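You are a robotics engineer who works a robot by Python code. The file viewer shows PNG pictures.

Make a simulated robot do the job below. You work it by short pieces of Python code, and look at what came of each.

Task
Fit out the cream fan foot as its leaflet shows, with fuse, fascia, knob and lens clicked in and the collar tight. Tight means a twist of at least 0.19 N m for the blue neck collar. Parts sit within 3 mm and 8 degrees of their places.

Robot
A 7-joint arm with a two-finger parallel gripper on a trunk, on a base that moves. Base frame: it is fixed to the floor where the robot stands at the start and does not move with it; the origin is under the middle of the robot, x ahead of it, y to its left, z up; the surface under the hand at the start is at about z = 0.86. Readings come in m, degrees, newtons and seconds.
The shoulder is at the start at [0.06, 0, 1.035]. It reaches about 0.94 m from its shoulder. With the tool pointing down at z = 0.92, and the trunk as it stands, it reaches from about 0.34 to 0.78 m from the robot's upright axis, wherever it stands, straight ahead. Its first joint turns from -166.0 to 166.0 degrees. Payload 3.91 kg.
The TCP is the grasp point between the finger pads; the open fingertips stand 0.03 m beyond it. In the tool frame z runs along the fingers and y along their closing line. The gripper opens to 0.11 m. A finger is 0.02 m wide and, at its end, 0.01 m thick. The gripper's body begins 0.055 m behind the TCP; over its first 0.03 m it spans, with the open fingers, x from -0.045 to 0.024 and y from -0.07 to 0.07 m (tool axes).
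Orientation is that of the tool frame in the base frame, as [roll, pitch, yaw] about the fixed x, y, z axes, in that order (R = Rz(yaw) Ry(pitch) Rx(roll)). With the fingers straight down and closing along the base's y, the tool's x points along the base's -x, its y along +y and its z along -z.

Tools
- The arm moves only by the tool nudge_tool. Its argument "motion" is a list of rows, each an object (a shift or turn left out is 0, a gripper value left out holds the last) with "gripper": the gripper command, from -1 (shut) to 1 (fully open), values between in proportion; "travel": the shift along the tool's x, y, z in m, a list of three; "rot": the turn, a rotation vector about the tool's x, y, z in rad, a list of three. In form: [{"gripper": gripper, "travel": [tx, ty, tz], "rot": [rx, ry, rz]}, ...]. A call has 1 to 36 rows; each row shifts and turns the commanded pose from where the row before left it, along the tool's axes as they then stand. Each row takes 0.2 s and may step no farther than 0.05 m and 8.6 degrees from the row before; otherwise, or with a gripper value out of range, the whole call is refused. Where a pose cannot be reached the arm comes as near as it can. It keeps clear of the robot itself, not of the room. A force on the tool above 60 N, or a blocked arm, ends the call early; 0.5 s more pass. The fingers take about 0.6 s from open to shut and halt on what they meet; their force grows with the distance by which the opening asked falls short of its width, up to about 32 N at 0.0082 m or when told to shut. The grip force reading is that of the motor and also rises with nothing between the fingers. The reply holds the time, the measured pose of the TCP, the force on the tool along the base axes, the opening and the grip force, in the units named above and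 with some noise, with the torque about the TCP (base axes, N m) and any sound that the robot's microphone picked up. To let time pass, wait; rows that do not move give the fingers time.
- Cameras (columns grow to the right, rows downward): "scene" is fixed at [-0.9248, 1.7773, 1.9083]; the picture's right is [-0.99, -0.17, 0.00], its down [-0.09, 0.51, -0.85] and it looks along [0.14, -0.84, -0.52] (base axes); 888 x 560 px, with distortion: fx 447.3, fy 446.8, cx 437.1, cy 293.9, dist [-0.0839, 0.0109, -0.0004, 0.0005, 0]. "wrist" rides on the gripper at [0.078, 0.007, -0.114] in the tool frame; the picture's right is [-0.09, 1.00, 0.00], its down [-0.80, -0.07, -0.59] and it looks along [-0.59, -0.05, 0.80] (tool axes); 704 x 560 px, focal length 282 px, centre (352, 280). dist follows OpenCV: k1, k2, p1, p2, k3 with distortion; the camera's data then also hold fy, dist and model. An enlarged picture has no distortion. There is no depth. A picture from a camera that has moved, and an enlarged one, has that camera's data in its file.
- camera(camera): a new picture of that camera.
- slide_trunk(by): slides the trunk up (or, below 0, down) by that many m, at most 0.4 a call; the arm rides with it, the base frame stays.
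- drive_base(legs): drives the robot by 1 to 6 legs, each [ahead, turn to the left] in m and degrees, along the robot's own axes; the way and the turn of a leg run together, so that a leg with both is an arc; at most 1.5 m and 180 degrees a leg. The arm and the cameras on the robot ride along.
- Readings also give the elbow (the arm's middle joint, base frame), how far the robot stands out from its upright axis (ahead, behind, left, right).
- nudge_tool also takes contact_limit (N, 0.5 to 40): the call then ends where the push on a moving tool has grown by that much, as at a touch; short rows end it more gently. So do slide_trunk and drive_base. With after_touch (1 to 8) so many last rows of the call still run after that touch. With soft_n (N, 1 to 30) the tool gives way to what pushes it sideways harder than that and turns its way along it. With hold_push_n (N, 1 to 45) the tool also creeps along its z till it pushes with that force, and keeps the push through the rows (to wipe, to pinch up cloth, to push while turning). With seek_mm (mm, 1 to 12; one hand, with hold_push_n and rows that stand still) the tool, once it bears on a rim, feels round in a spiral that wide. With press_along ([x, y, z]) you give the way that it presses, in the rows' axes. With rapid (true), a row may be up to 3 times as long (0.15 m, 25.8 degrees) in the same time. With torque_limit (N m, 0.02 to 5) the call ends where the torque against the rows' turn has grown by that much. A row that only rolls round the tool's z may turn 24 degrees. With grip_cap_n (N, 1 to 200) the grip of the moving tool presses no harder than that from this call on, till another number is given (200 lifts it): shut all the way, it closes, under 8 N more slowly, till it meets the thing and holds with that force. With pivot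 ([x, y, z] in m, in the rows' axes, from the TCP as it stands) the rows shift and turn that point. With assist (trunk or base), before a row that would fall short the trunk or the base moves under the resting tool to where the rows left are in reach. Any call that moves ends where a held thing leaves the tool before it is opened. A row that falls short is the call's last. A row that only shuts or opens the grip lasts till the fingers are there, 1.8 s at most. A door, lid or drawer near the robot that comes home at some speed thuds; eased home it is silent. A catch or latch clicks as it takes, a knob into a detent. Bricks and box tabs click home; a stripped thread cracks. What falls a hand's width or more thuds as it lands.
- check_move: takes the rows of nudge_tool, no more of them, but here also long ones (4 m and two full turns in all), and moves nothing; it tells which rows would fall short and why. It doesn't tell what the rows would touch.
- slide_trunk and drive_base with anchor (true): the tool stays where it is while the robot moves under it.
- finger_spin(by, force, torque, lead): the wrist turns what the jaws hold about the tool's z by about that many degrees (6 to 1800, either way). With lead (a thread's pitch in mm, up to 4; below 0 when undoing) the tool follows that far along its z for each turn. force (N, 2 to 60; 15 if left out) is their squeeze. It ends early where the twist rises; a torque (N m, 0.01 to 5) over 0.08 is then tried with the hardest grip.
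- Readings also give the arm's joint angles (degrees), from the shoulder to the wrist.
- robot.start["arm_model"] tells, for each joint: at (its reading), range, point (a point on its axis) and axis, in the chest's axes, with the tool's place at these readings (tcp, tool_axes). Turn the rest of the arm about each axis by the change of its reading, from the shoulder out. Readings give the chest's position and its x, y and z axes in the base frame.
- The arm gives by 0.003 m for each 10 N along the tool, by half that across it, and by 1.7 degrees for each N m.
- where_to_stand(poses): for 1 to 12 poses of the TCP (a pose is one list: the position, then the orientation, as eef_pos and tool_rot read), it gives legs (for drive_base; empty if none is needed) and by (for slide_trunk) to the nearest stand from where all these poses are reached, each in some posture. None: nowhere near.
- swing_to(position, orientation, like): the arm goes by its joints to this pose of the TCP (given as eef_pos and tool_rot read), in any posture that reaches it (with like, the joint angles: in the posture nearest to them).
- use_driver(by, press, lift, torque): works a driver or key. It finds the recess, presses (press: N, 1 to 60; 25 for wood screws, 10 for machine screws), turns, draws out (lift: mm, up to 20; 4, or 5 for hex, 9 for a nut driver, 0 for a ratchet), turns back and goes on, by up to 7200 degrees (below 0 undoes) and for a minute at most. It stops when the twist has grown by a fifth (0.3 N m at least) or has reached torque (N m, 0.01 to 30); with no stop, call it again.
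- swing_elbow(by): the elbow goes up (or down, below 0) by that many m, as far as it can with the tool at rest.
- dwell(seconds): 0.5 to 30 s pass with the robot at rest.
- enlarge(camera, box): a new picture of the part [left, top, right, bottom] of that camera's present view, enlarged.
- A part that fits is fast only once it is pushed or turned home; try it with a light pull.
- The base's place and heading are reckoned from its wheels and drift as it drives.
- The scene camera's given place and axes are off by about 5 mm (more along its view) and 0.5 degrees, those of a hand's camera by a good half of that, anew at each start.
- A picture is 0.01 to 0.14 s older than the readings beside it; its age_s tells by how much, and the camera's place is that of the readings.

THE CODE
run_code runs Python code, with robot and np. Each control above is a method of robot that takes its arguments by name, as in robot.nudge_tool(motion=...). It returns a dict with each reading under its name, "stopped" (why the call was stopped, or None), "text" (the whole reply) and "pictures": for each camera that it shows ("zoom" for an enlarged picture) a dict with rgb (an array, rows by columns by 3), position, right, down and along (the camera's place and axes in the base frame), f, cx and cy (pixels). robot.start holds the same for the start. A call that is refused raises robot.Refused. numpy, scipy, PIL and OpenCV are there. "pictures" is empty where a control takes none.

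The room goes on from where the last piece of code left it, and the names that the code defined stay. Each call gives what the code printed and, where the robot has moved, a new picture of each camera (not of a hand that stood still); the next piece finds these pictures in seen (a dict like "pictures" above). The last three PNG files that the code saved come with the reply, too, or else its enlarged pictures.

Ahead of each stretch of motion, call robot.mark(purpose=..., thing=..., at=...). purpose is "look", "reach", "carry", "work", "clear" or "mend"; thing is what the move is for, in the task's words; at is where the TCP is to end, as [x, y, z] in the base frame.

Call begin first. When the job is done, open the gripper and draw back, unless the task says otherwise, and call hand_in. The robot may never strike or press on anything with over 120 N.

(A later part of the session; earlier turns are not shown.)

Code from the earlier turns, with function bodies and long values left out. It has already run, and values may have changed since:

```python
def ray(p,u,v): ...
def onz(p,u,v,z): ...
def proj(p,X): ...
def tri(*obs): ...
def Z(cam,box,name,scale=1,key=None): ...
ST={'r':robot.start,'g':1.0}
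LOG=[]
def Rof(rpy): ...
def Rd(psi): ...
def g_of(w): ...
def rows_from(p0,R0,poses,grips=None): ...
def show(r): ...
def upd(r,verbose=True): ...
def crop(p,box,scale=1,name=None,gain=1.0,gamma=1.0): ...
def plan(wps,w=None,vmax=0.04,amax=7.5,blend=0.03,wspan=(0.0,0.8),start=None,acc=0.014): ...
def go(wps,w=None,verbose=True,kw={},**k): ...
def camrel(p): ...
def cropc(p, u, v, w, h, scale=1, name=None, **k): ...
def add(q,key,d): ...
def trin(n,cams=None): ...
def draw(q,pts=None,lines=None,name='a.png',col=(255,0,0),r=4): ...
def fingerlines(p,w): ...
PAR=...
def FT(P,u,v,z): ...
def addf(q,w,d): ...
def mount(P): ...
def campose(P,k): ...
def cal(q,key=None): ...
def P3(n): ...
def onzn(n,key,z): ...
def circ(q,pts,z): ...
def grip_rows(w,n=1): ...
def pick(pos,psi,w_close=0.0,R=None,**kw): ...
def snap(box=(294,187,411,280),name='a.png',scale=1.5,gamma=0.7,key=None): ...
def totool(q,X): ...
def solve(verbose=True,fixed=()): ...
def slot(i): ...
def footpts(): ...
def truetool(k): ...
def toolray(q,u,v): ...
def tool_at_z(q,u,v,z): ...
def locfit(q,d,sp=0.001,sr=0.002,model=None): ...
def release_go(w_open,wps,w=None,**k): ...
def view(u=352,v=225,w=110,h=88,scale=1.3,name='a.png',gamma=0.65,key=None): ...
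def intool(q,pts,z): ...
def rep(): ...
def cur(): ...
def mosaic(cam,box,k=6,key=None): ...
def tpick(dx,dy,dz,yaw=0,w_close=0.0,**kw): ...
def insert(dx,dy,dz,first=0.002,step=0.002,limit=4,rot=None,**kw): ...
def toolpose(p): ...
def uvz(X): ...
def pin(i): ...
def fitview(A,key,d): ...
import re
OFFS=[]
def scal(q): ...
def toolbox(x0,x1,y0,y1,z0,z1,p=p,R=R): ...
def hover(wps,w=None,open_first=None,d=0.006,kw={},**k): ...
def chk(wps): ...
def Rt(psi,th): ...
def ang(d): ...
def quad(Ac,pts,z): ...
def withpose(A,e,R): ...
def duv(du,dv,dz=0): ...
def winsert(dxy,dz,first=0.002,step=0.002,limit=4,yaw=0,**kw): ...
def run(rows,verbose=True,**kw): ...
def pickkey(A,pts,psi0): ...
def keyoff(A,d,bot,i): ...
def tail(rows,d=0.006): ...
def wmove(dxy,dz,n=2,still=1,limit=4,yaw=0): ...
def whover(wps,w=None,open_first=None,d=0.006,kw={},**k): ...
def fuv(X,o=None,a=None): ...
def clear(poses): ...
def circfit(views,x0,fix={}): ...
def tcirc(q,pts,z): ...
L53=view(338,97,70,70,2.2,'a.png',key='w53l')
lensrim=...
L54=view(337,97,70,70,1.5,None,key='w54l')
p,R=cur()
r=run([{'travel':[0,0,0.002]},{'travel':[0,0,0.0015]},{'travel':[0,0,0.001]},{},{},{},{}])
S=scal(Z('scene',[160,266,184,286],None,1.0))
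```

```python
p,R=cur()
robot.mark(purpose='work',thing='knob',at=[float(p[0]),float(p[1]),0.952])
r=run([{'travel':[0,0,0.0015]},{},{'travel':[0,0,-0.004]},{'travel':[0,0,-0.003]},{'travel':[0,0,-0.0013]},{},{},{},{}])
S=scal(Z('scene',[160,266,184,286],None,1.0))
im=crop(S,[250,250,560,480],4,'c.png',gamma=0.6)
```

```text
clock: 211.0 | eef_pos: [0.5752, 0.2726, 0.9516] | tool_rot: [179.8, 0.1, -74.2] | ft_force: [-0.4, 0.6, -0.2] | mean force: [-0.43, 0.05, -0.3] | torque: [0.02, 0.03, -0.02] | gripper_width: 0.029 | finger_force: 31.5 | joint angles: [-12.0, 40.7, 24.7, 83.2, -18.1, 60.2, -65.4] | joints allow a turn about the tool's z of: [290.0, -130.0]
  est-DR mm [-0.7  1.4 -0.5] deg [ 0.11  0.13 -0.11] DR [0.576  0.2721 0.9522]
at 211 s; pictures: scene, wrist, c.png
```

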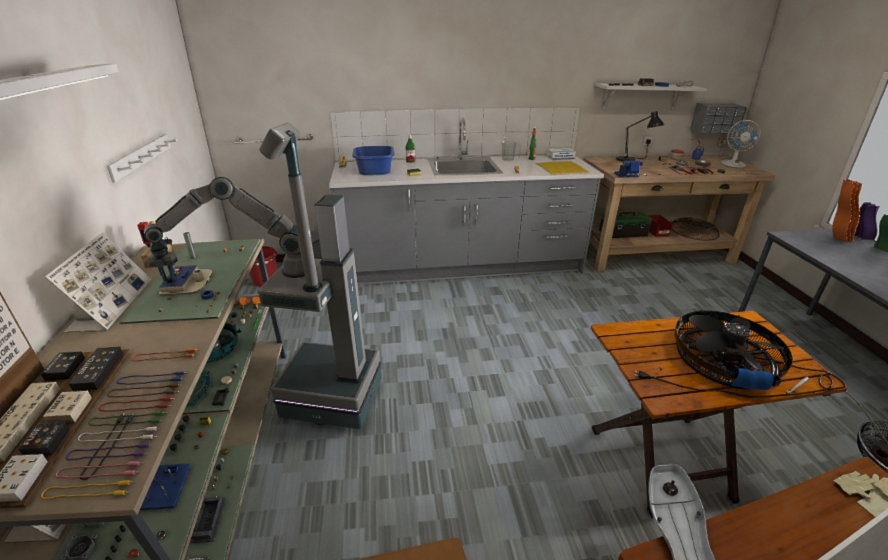

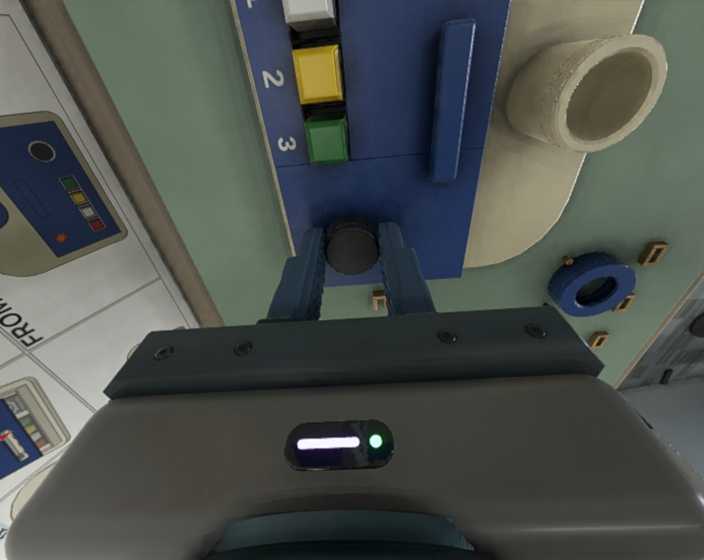

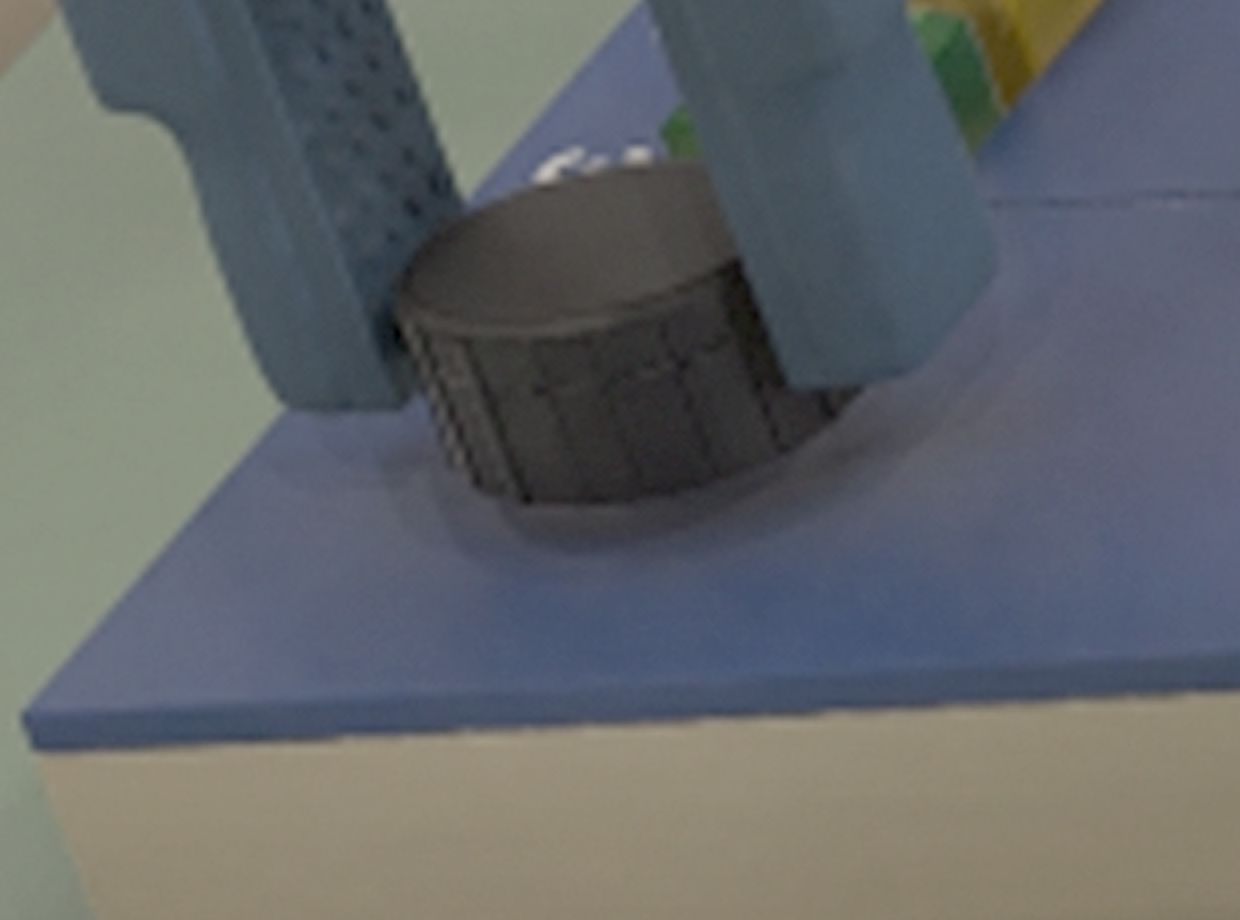

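```python
r=robot.dwell(seconds=3); print(r['text'][:260])
S=scal(Z('scene',[160,266,184,286],None,1.0))
im=crop(S,[350,300,480,400],9,'c.png',gamma=0.45)
```

```text
clock: 214.0
eef_pos: [0.5752, 0.2725, 0.9515]
tool_rot: [179.8, 0.1, -74.2]
ft_force: [-0.7, -0.4, -0.7]
mean force: [-0.36, 0.01, -0.66]
torque: [0.04, 0.03, 0.0]
gripper_width: 0.029
finger_force: 32.2
joint angles: [-12.0, 40.7, 24.7, 83.2, -18.1, 60.2, -6
at 214 s; pictures: scene, wrist, c.png
```

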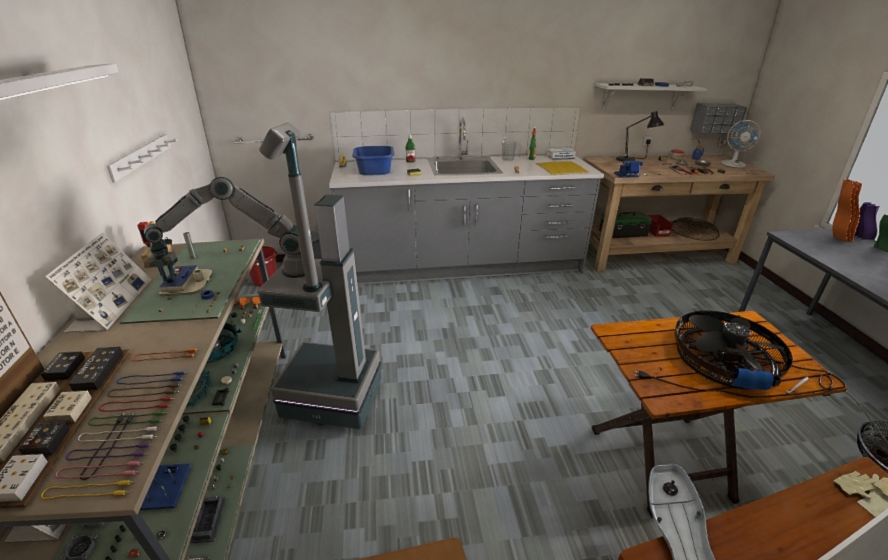

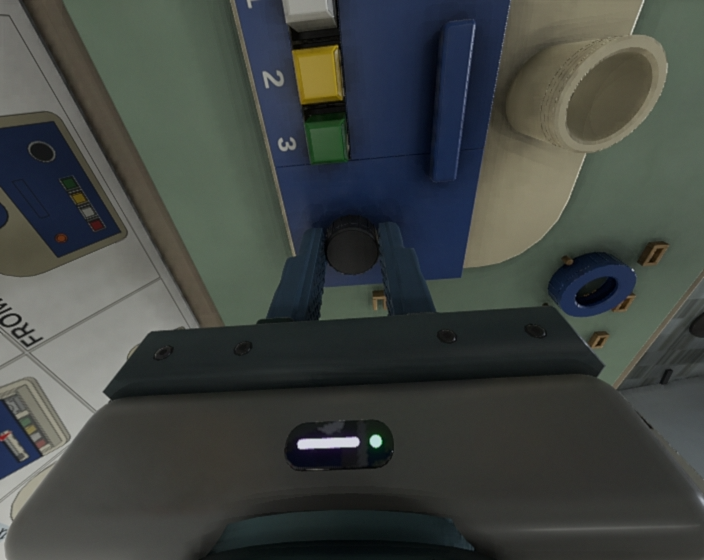

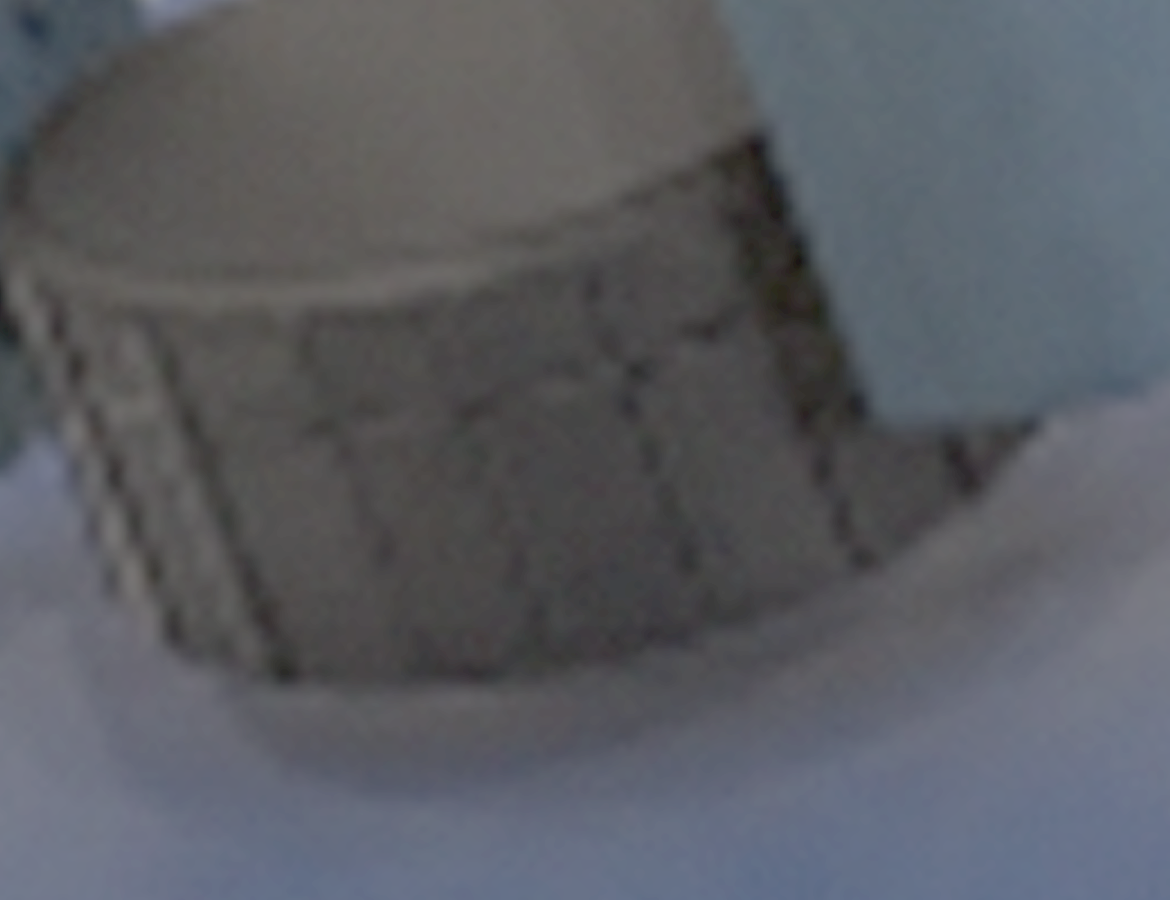

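```python
r=run([{'travel':[0,0,-0.001]},{'travel':[0,0,-0.001]},{},{},{},{}])
S=scal(Z('scene',[160,266,184,286],None,1.0))
im=crop(S,[250,250,560,480],4,'c.png',gamma=0.6)
```

```text
clock: 215.3 | eef_pos: [0.5752, 0.2725, 0.9521] | tool_rot: [179.8, 0.1, -74.2] | ft_force: [-1.3, -0.3, -5.1] | mean force: [-1.11, -0.79, -4.85] | torque: [0.04, 0.02, 0.02] | gripper_width: 0.029 | finger_force: 31.8 | joint angles: [-12.0, 40.6, 24.7, 83.2, -18.1, 60.3, -65.4] | joints allow a turn about the tool's z of: [290.0, -130.0]
  est-DR mm [-0.6  1.3 -2. ] deg [ 0.1   0.15 -0.11] DR [0.576  0.2721 0.9542]
at 215 s; pictures: scene, wrist, c.png
```

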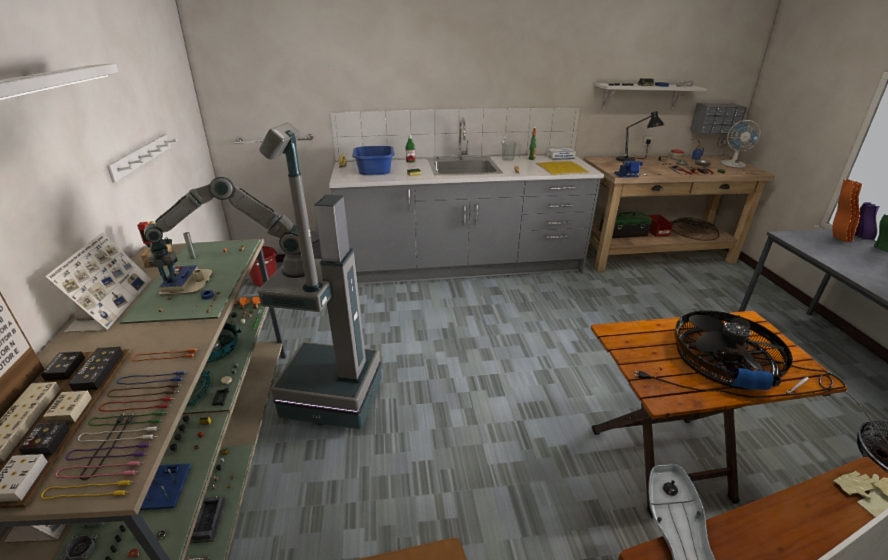

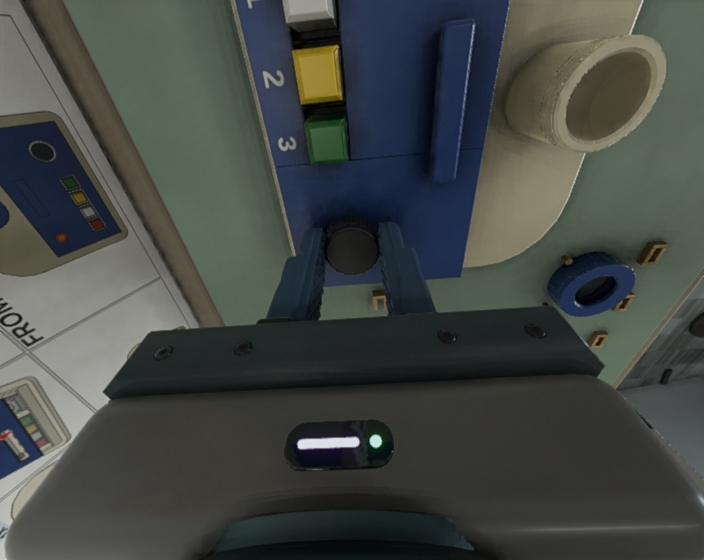

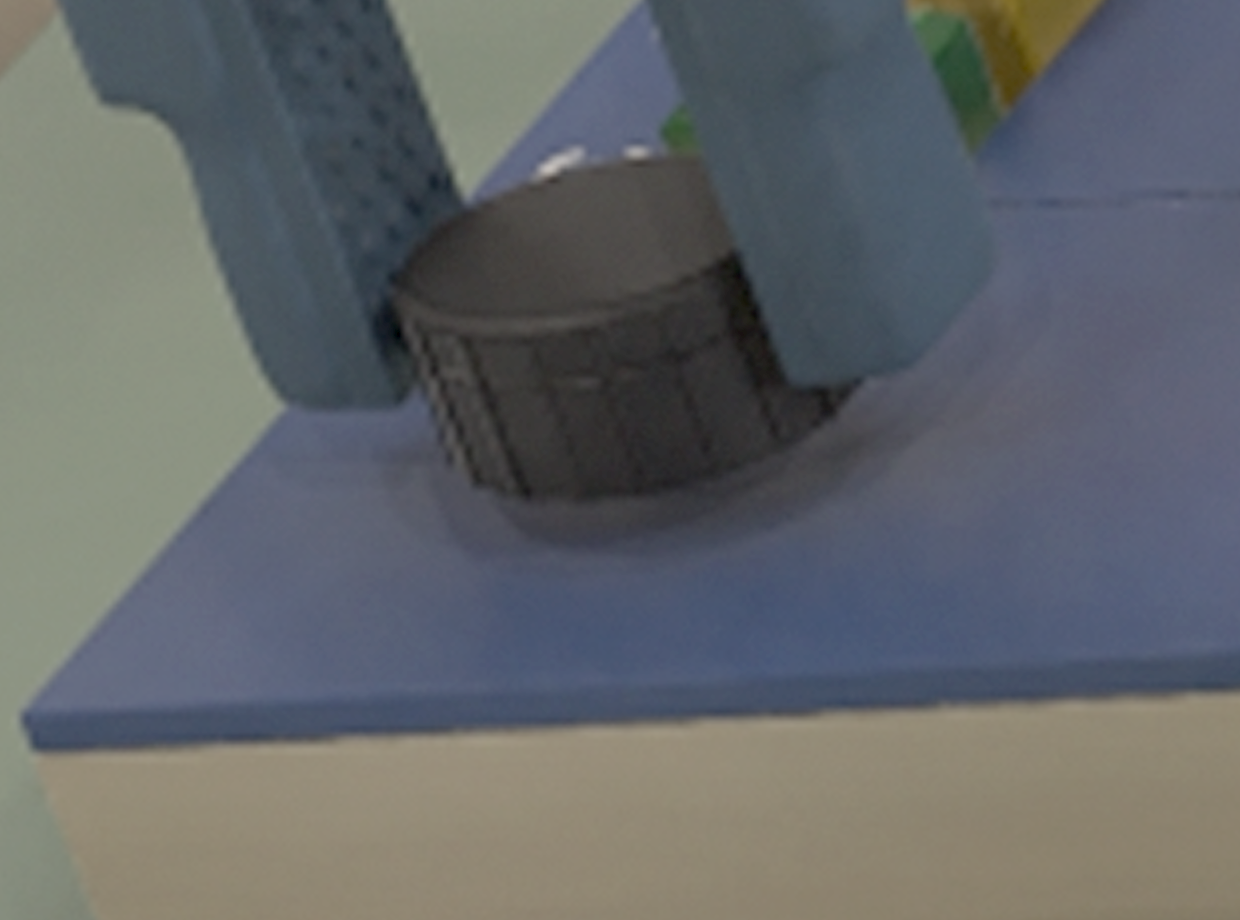

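```python
p,R=cur()
robot.mark(purpose='work',thing='knob',at=[float(p[0]),float(p[1]),0.948])
r=run([{'travel':[0,0,0.003]},{'travel':[0,0,0.003]},{'travel':[0,0,0.0014]},{},{}])
if abs(r['eef_pos'][2]-0.9476)<0.001:
    p,R=cur()
    LE=np.array([0.5549,-0.1356,0.888])
    robot.mark(purpose='reach',thing='lens',at=[0.5549,-0.1356,0.927])
    r=whover([(p+[0,0,0.035],R),(np.array([0.558,-0.04,0.975]),R),(LE+[0,-0.0003,0.039],R)],w=0.030,open_first=0.040,wspan=(0.3,0.8))
    A=view(352,225,110,88,1.5,'a.png',key='w59')
    S=scal(Z('scene',[158,258,204,294],'c.png',1.3))
```

```text
clock: 216.4 | eef_pos: [0.5757, 0.2726, 0.9467] | tool_rot: [179.9, 0.1, -74.2] | ft_force: [1.1, -0.9, 3.1] | mean force: [0.35, -0.66, 3.36] | torque: [-0.02, 0.01, -0.01] | gripper_width: 0.029 | finger_force: 31.8 | joint angles: [-12.0, 40.9, 24.6, 83.5, -18.2, 59.6, -65.3] | joints allow a turn about the tool's z of: [290.0, -130.0]
  est-DR mm [-0.2  0.8  1.2] deg [ 0.19  0.11 -0.17] DR [0.576  0.2721 0.9468]
clock: 220.6 | eef_pos: [0.554, -0.136, 0.9267] | tool_rot: [179.9, -0.2, -74.1] | ft_force: [0.2, -0.2, -0.4] | torque: [0.02, 0.06, 0.0] | gripper_width: 0.0301 | finger_force: 0.1 | joint angles: [30.9, 32.7, 20.8, 101.2, -15.0, 48.9, -109.2] | joints allow a turn about the tool's z of: [340.0, -100.0]
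  est-DR mm [-0.3  0.3  0.5] deg [-0.1   0.02  0.03] DR [ 0.5549 -0.1359  0.927 ]
at 221 s; pictures: scene, wrist, a.png, c.png
```

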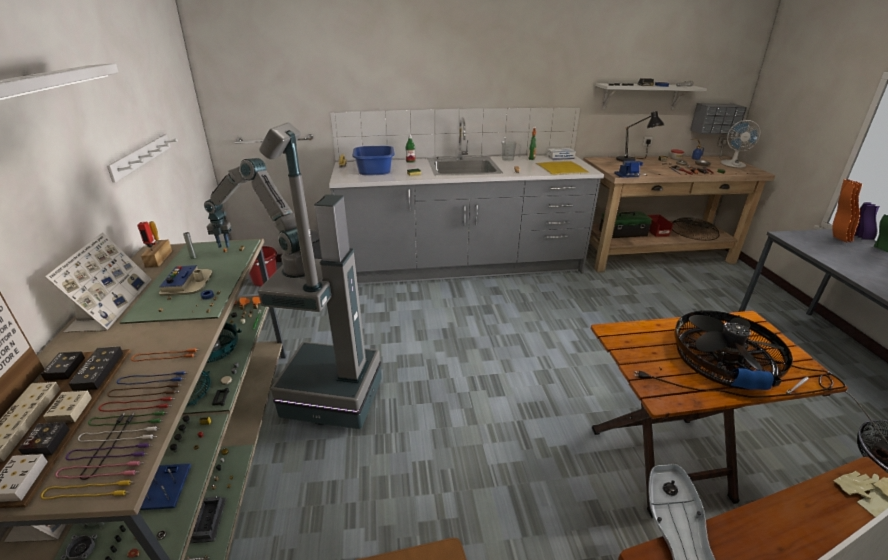

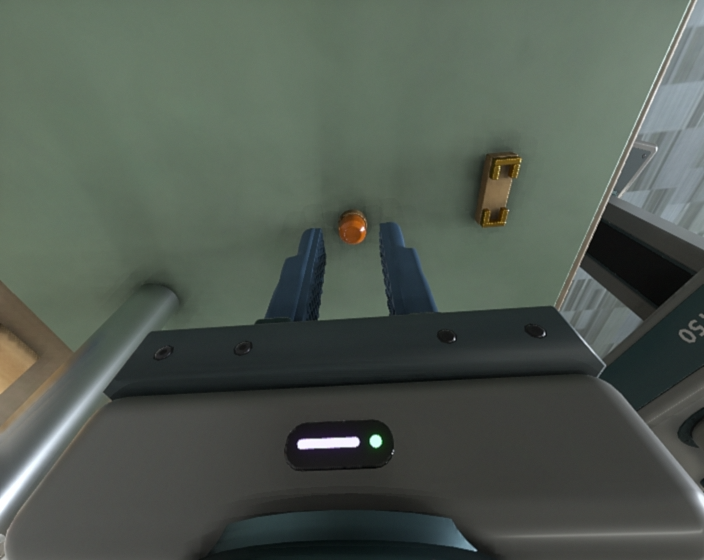

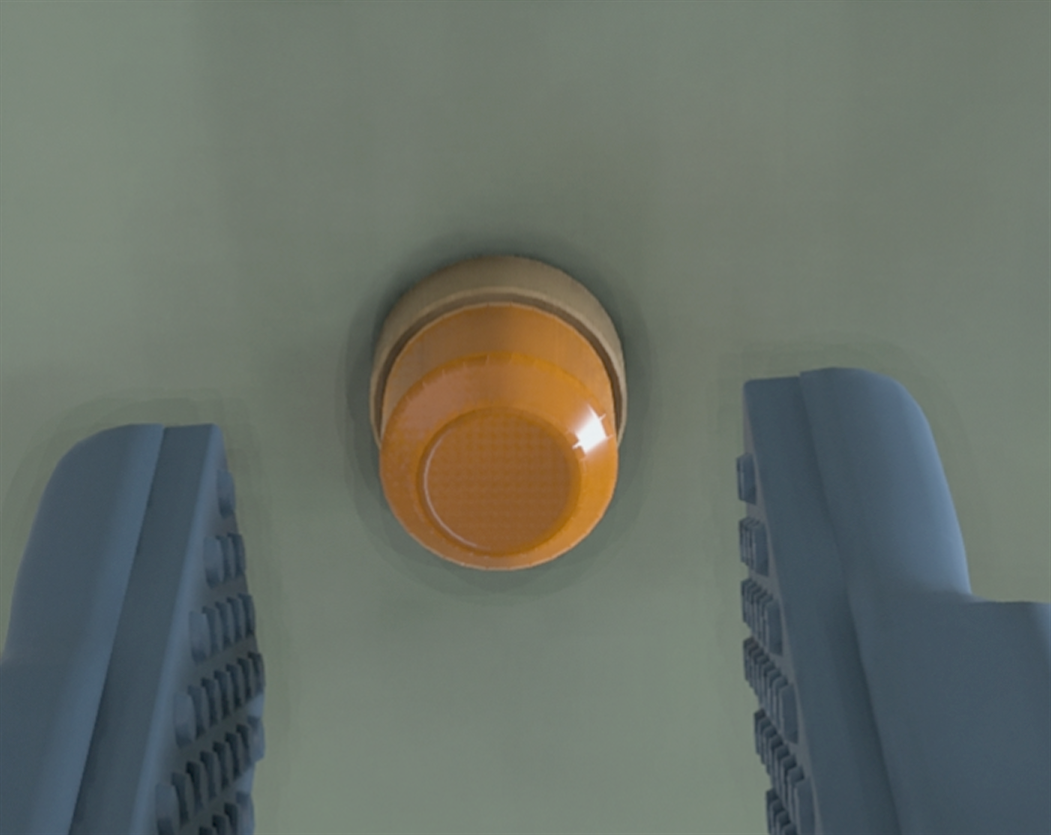

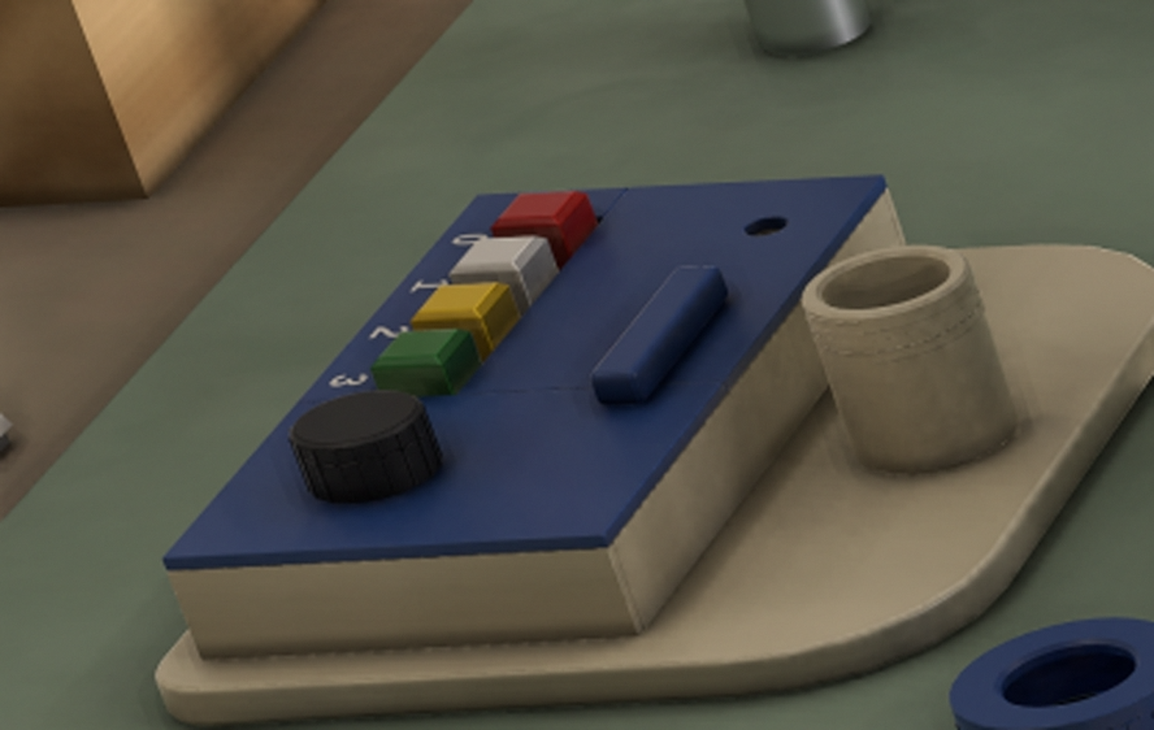

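```python
L59=A
sh=[(490,353),(560,368),(605,412),(618,470),(598,528),(550,561),(495,570),(440,556),(397,518),(381,460),(393,410),(432,370)]
for z in (0.040,0.041,0.042,0.043): print('shoulder',z,tcirc(A,sh,z)[:2])
lb=[(392,368),(415,333),(455,311),(500,304),(545,313),(585,338),(607,370)]
for z in (0.048,0.049,0.050,0.051): print('capbottom',z,tcirc(A,lb,z)[:2])
cb=[(379,340),(405,295),(450,266),(505,255),(555,268),(595,298),(617,338)]
for z in (0.054,0.055,0.056): print('cupbottom',z,tcirc(A,cb,z)[:2])
tp=[(498,409),(555,428),(580,480),(555,535),(498,553),(442,532),(419,480),(442,428)]
for z in (0.038,0.039,0.040): print('top',z,tcirc(A,tp,z)[:2])
print('radius from L53', tcirc(L53,lensrim,0.042)[:2], tcirc(L54,lensrim,0.020)[:2] if False else '')
```

```text
shoulder 0.04 (array([0.44, 0.37]), np.float64(7.9))
shoulder 0.041 (array([-0.06,  0.33]), np.float64(7.95))
shoulder 0.042 (array([-0.57,  0.29]), np.float64(8.01))
shoulder 0.043 (array([-1.08,  0.25]), np.float64(8.06))
capbottom 0.048 (array([0.24, 0.28]), np.float64(8.01))
capbottom 0.049 (array([-0.25,  0.24]), np.float64(8.06))
capbottom 0.05 (array([-0.73,  0.2 ]), np.float64(8.11))
capbottom 0.051 (array([-1.21,  0.16]), np.float64(8.16))
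cupbottom 0.054 (array([0.44, 0.33]), np.float64(8.68))
cupbottom 0.055 (array([-0.03,  0.29]), np.float64(8.73))
cupbottom 0.056 (array([-0.49,  0.26]), np.float64(8.78))
top 0.038 (array([0.2 , 0.34]), np.float64(5.27))
top 0.039 (array([-0.31,  0.3 ]), np.float64(5.3))
top 0.04 (array([-0.83,  0.26]), np.float64(5.34))
radius from L53 (array([68.12, -0.79]), np.float64(7.96))
at 221 s; pictures: none, as the robot has not moved
```

```python
p,R=cur()
robot.mark(purpose='reach',thing='lens',at=[float(p[0]),float(p[1]),0.9105])
r=tpick(0.0,0.0003,0.0162,0,0.0)
A=view(352,225,110,88,1.5,'a.png',key='w60')
S=scal(Z('scene',[212,238,236,258],None,1.0)); im=crop(S,[330,170,600,370],4,'c.png',gamma=0.7)
```

```text
clock: 222.0 | eef_pos: [0.5533, -0.1368, 0.91] | tool_rot: [179.9, -0.1, -74.0] | ft_force: [0.2, 0.6, -0.4] | mean force: [-0.05, 0.14, 0.01] | torque: [0.01, 0.02, 0.01] | gripper_width: 0.0147 | finger_force: 31.5 | joint angles: [30.6, 33.9, 20.3, 102.1, -15.7, 46.8, -108.6] | joints allow a turn about the tool's z of: [340.0, -100.0]
  est-DR mm [-1.1  0.6  0.4] deg [-0.07 -0.06 -0.1 ] DR [ 0.5546 -0.136   0.9108]
  at [ 0.5546 -0.136   0.9108] [-180.        0.      -74.0728]
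at 222 s; pictures: scene, wrist, a.png, c.png
```

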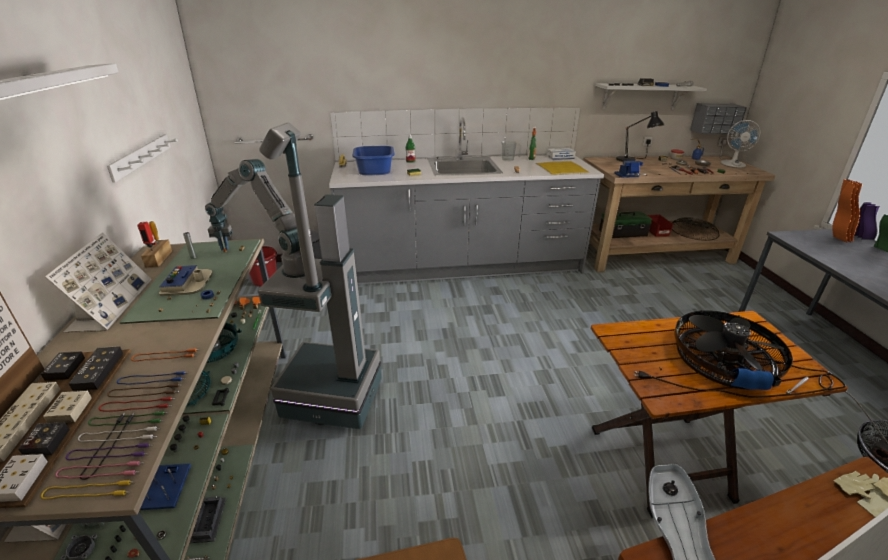

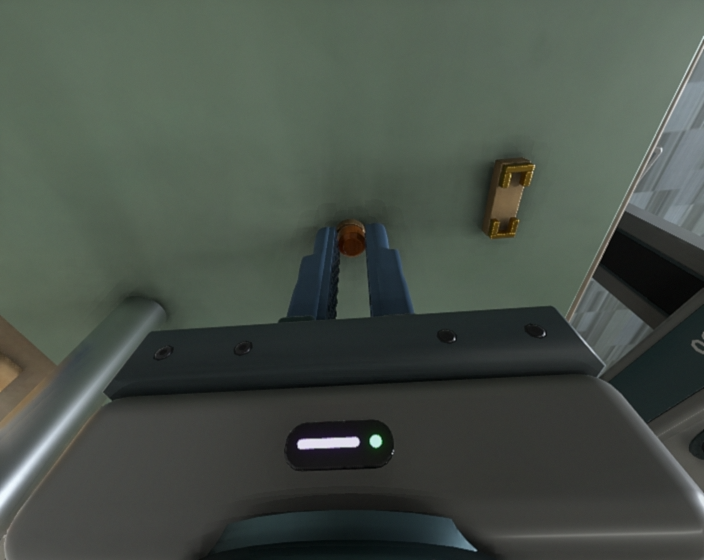

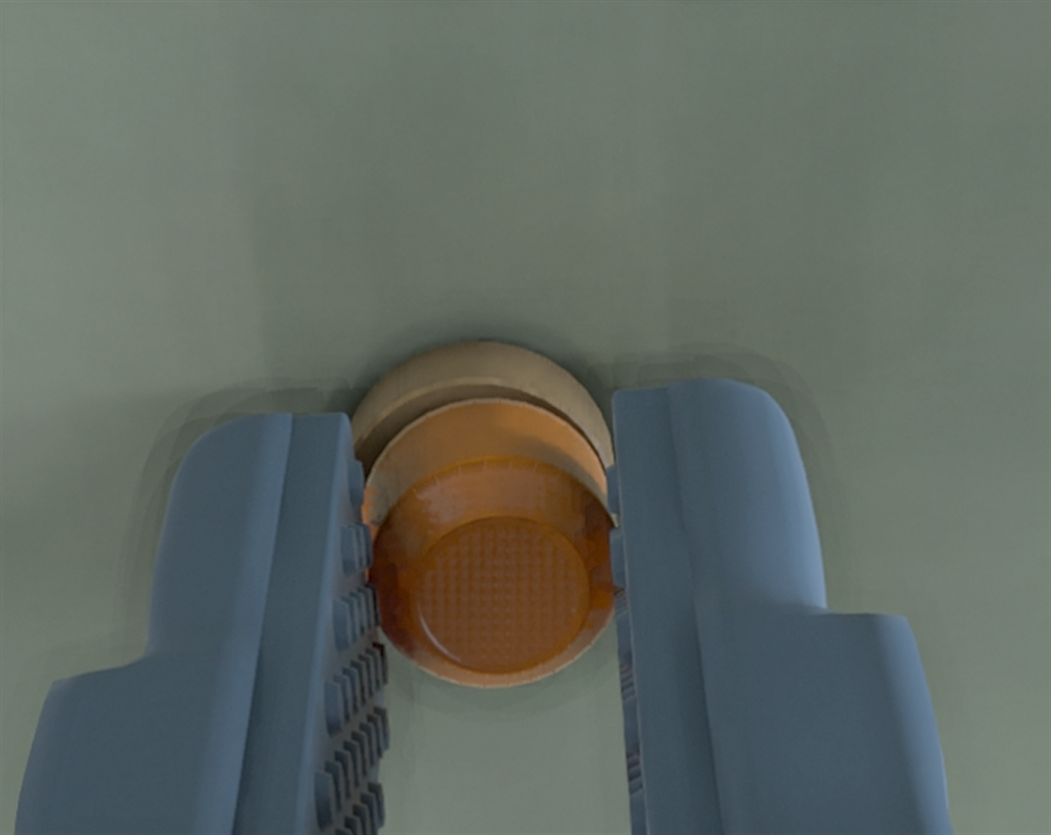

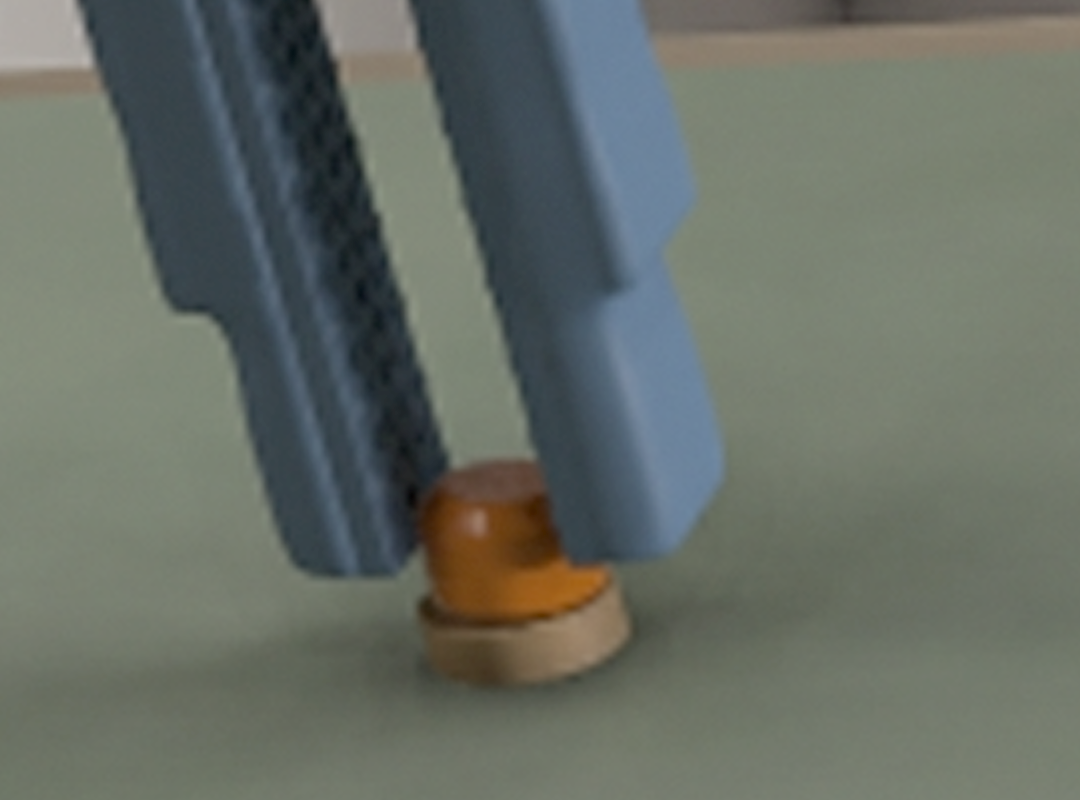

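```python
L60=A
p,R=cur()
tgt=FT(PAR,-0.0003,-0.0556,0.974)
robot.mark(purpose='carry',thing='lens',at=[float(x) for x in tgt])
r=whover([(p+[0,0,0.035],R),(np.array([0.561,0.04,0.982]),R),(tgt,R)],d=0.004,blend=0.02)
A=view(352,215,110,88,1.5,'a.png',key='w61')
S=scal(Z('scene',[178,256,202,276],None,1.0)); im=crop(S,[300,130,620,380],4,'c.png',gamma=0.7)
```

```text
clock: 225.2 | eef_pos: [0.5645, 0.1352, 0.975] | tool_rot: [179.9, 0.2, -74.0] | ft_force: [-0.2, 0.5, -0.8] | torque: [-0.02, 0.02, 0.02] | gripper_width: 0.0147 | finger_force: 31.9 | joint angles: [3.8, 30.6, 25.5, 96.5, -15.0, 56.4, -79.1] | joints allow a turn about the tool's z of: [310.0, -130.0]
  est-DR mm [-0.5 -0.1  1.6] deg [ 0.22  0.22 -0.01] DR [0.5649 0.1354 0.974 ]
at 225 s; pictures: scene, wrist, a.png, c.png
```

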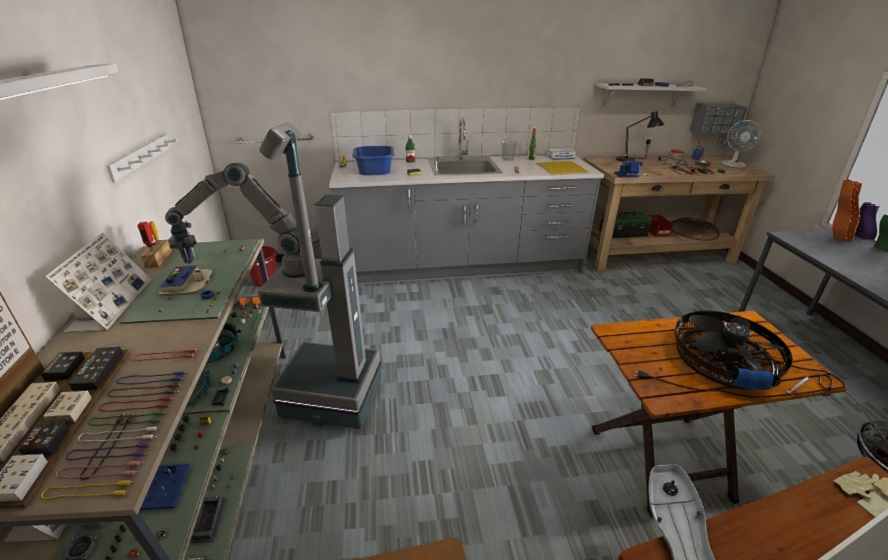

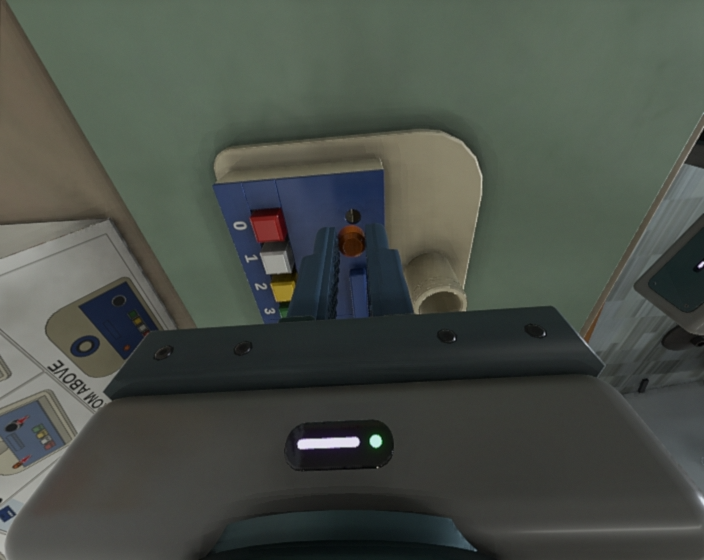

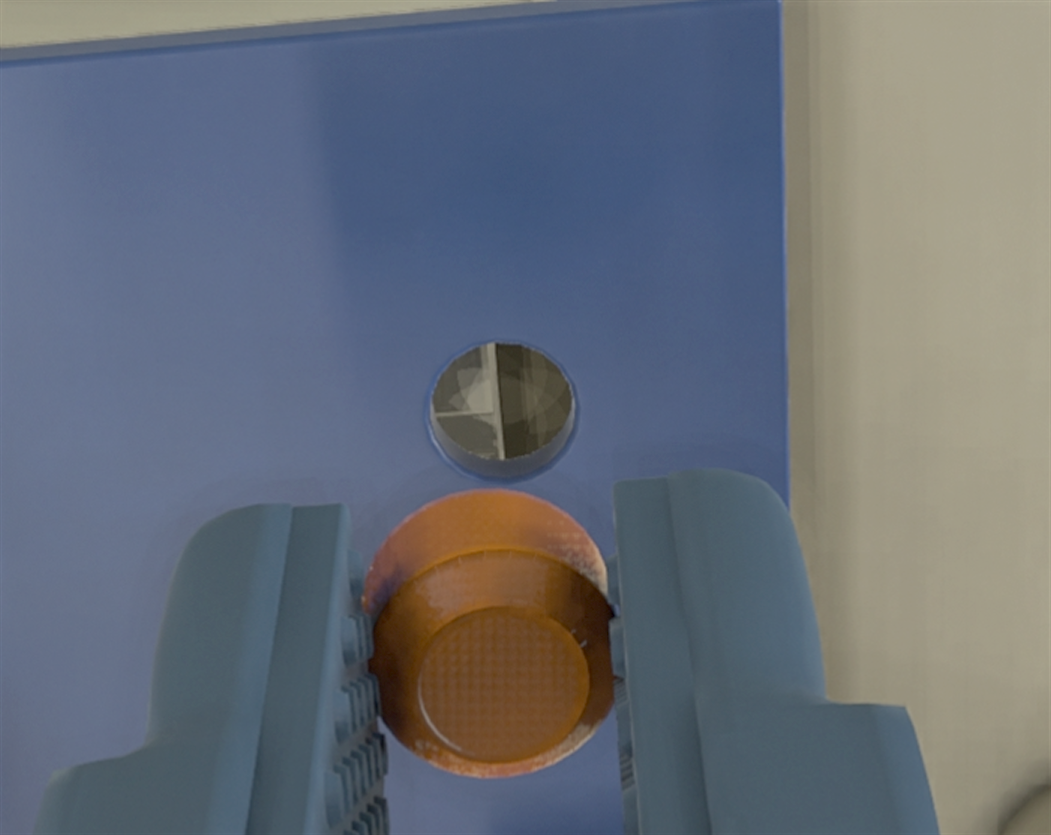

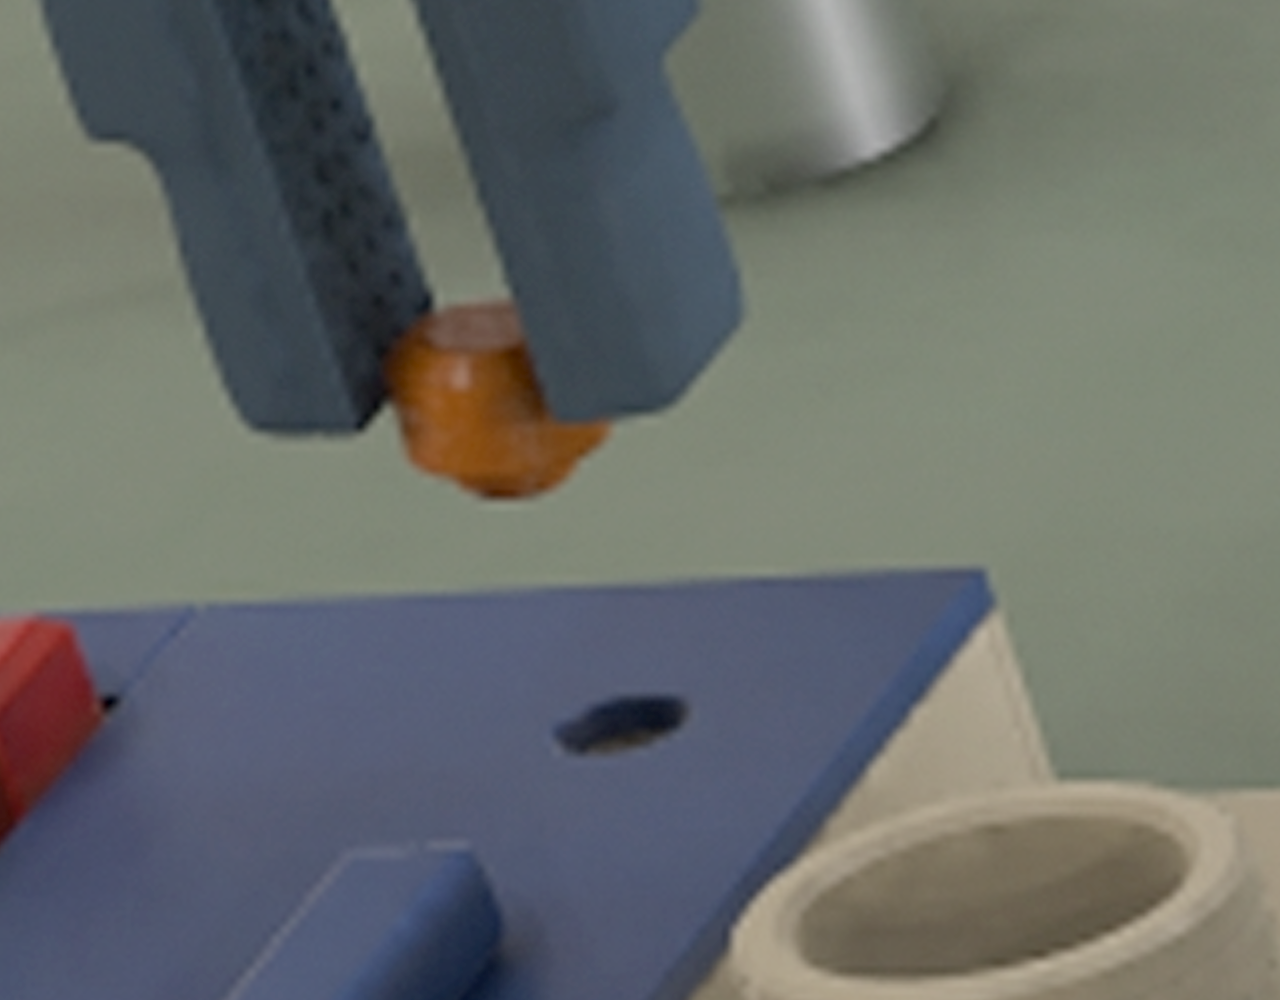

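```python
L61=A
sh=[(492,549),(555,564),(598,600),(600,716),(552,764),(490,777),(430,761),(388,722),(385,610),(430,567)]
for z in (0.024,0.025,0.026): print('shoulder',z,tcirc(A,sh,z)[:2])
lb=[(372,566),(395,528),(440,499),(488,490),(535,498),(575,522),(600,556)]
for z in (0.0315,0.0325,0.0335): print('capbottom',z,tcirc(A,lb,z)[:2])
ho=[(503,341),(550,354),(577,405),(558,456),(505,478),(452,462),(427,413),(447,362)]
for z in (0.060,0.0615,0.063): print('hole',z,tcirc(A,ho,z)[:2])
W61=view(302,185,200,70,1.1,'b.png',key='w61w')
```

```text
shoulder 0.024 (array([1.12, 0.04]), np.float64(7.69))
shoulder 0.025 (array([ 0.56, -0.01]), np.float64(7.74))
shoulder 0.026 (array([-0.  , -0.06]), np.float64(7.8))
capbottom 0.0315 (array([ 1.55, -0.27]), np.float64(7.65))
capbottom 0.0325 (array([ 1.02, -0.32]), np.float64(7.7))
capbottom 0.0335 (array([ 0.49, -0.36]), np.float64(7.76))
hole 0.06 (array([1.72, 0.71]), np.float64(5.36))
hole 0.0615 (array([1.07, 0.66]), np.float64(5.4))
hole 0.063 (array([0.41, 0.61]), np.float64(5.45))
at 225 s; pictures: b.png
```

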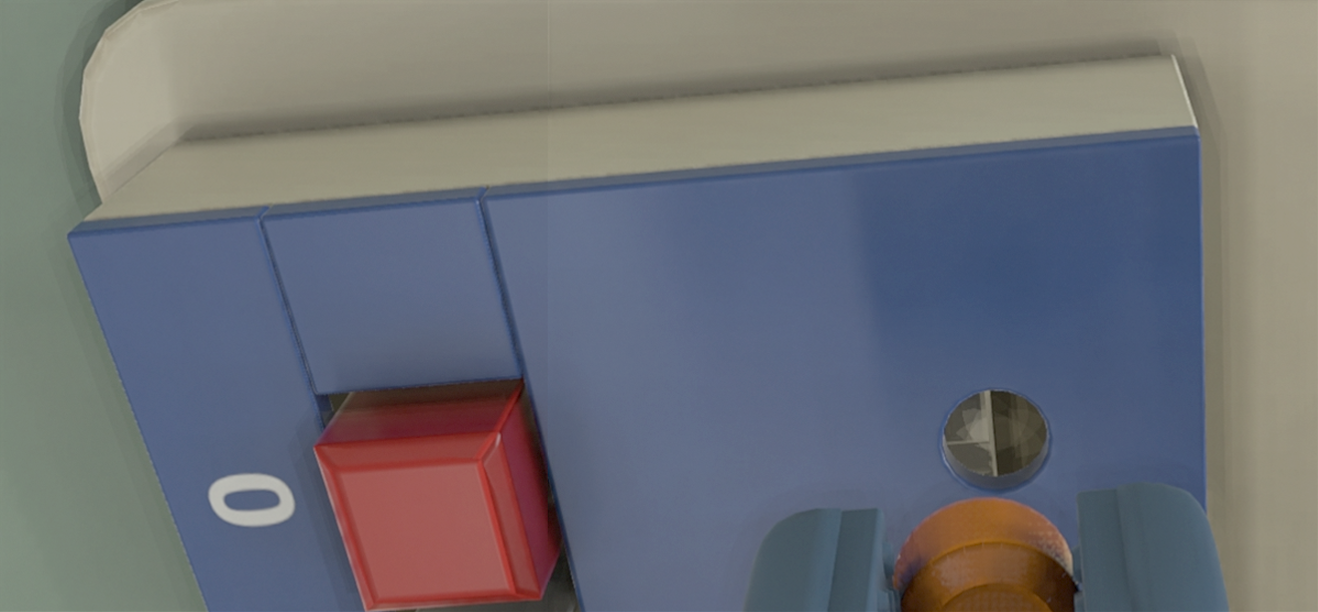

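```python
for z in (0.060,0.0615,0.063):
    a=tool_at_z(W61,68,237,z); b=tool_at_z(W61,1200,137,z); print(z,a*1000,b*1000,np.linalg.norm(a-b)*1000)
cb=[(356,425),(385,378),(435,349),(485,341),(535,352),(578,380),(603,420)]
for z in (0.0378,0.0388,0.0398): print('cup at grip',z,tcirc(L60,cb,z)[:2])
tp=[(503,607),(562,628),(589,683),(562,738),(500,761),(443,738),(417,683),(443,628)]
for z in (0.0215,0.0225,0.0235): print('top',z,tcirc(L61,tp,z)[:2])
```

```text
0.06 [ 28.7503 -82.1891  60.    ] [28.6861 21.2154 60.    ] 103.40449464748268
0.0615 [ 28.3284 -82.9671  61.5   ] [28.2637 21.344  61.5   ] 104.31108735478446
0.063 [ 27.9066 -83.7451  63.    ] [27.8413 21.4726 63.    ] 105.21768006208622
cup at grip 0.0378 (array([ 1.83, -0.74]), np.float64(8.42))
cup at grip 0.0388 (array([ 1.33, -0.79]), np.float64(8.48))
cup at grip 0.0398 (array([ 0.83, -0.84]), np.float64(8.53))
top 0.0215 (array([1.22, 0.59]), np.float64(5.18))
top 0.0225 (array([0.64, 0.54]), np.float64(5.22))
top 0.0235 (array([0.07, 0.5 ]), np.float64(5.26))
at 225 s; pictures: none, as the robot has not moved
```

```python
P=mosaic('wrist',[297,195,407,283],6,'w61z')
print(P['rgb'].shape)
LZ=crop(P,[215,160,440,385],5,'a.png',gamma=0.5)
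def ring(c,ax,r,n=60):
    ax=np.array(ax)/np.linalg.norm(ax); a=np.cross(ax,[0,1,0]); a/=np.linalg.norm(a); b=np.cross(ax,a); t=np.linspace(0,2*np.pi,n)
    return np.array(c)+r*(np.outer(np.cos(t),a)+np.outer(np.sin(t),b))
S=scal(Z('scene',[178,256,202,276],None,1.0)); SZ=crop(S,[370,180,490,280],9,'c.png',gamma=0.7)
```

```text
(557, 701, 3)
at 225 s; pictures: a.png, c.png
```

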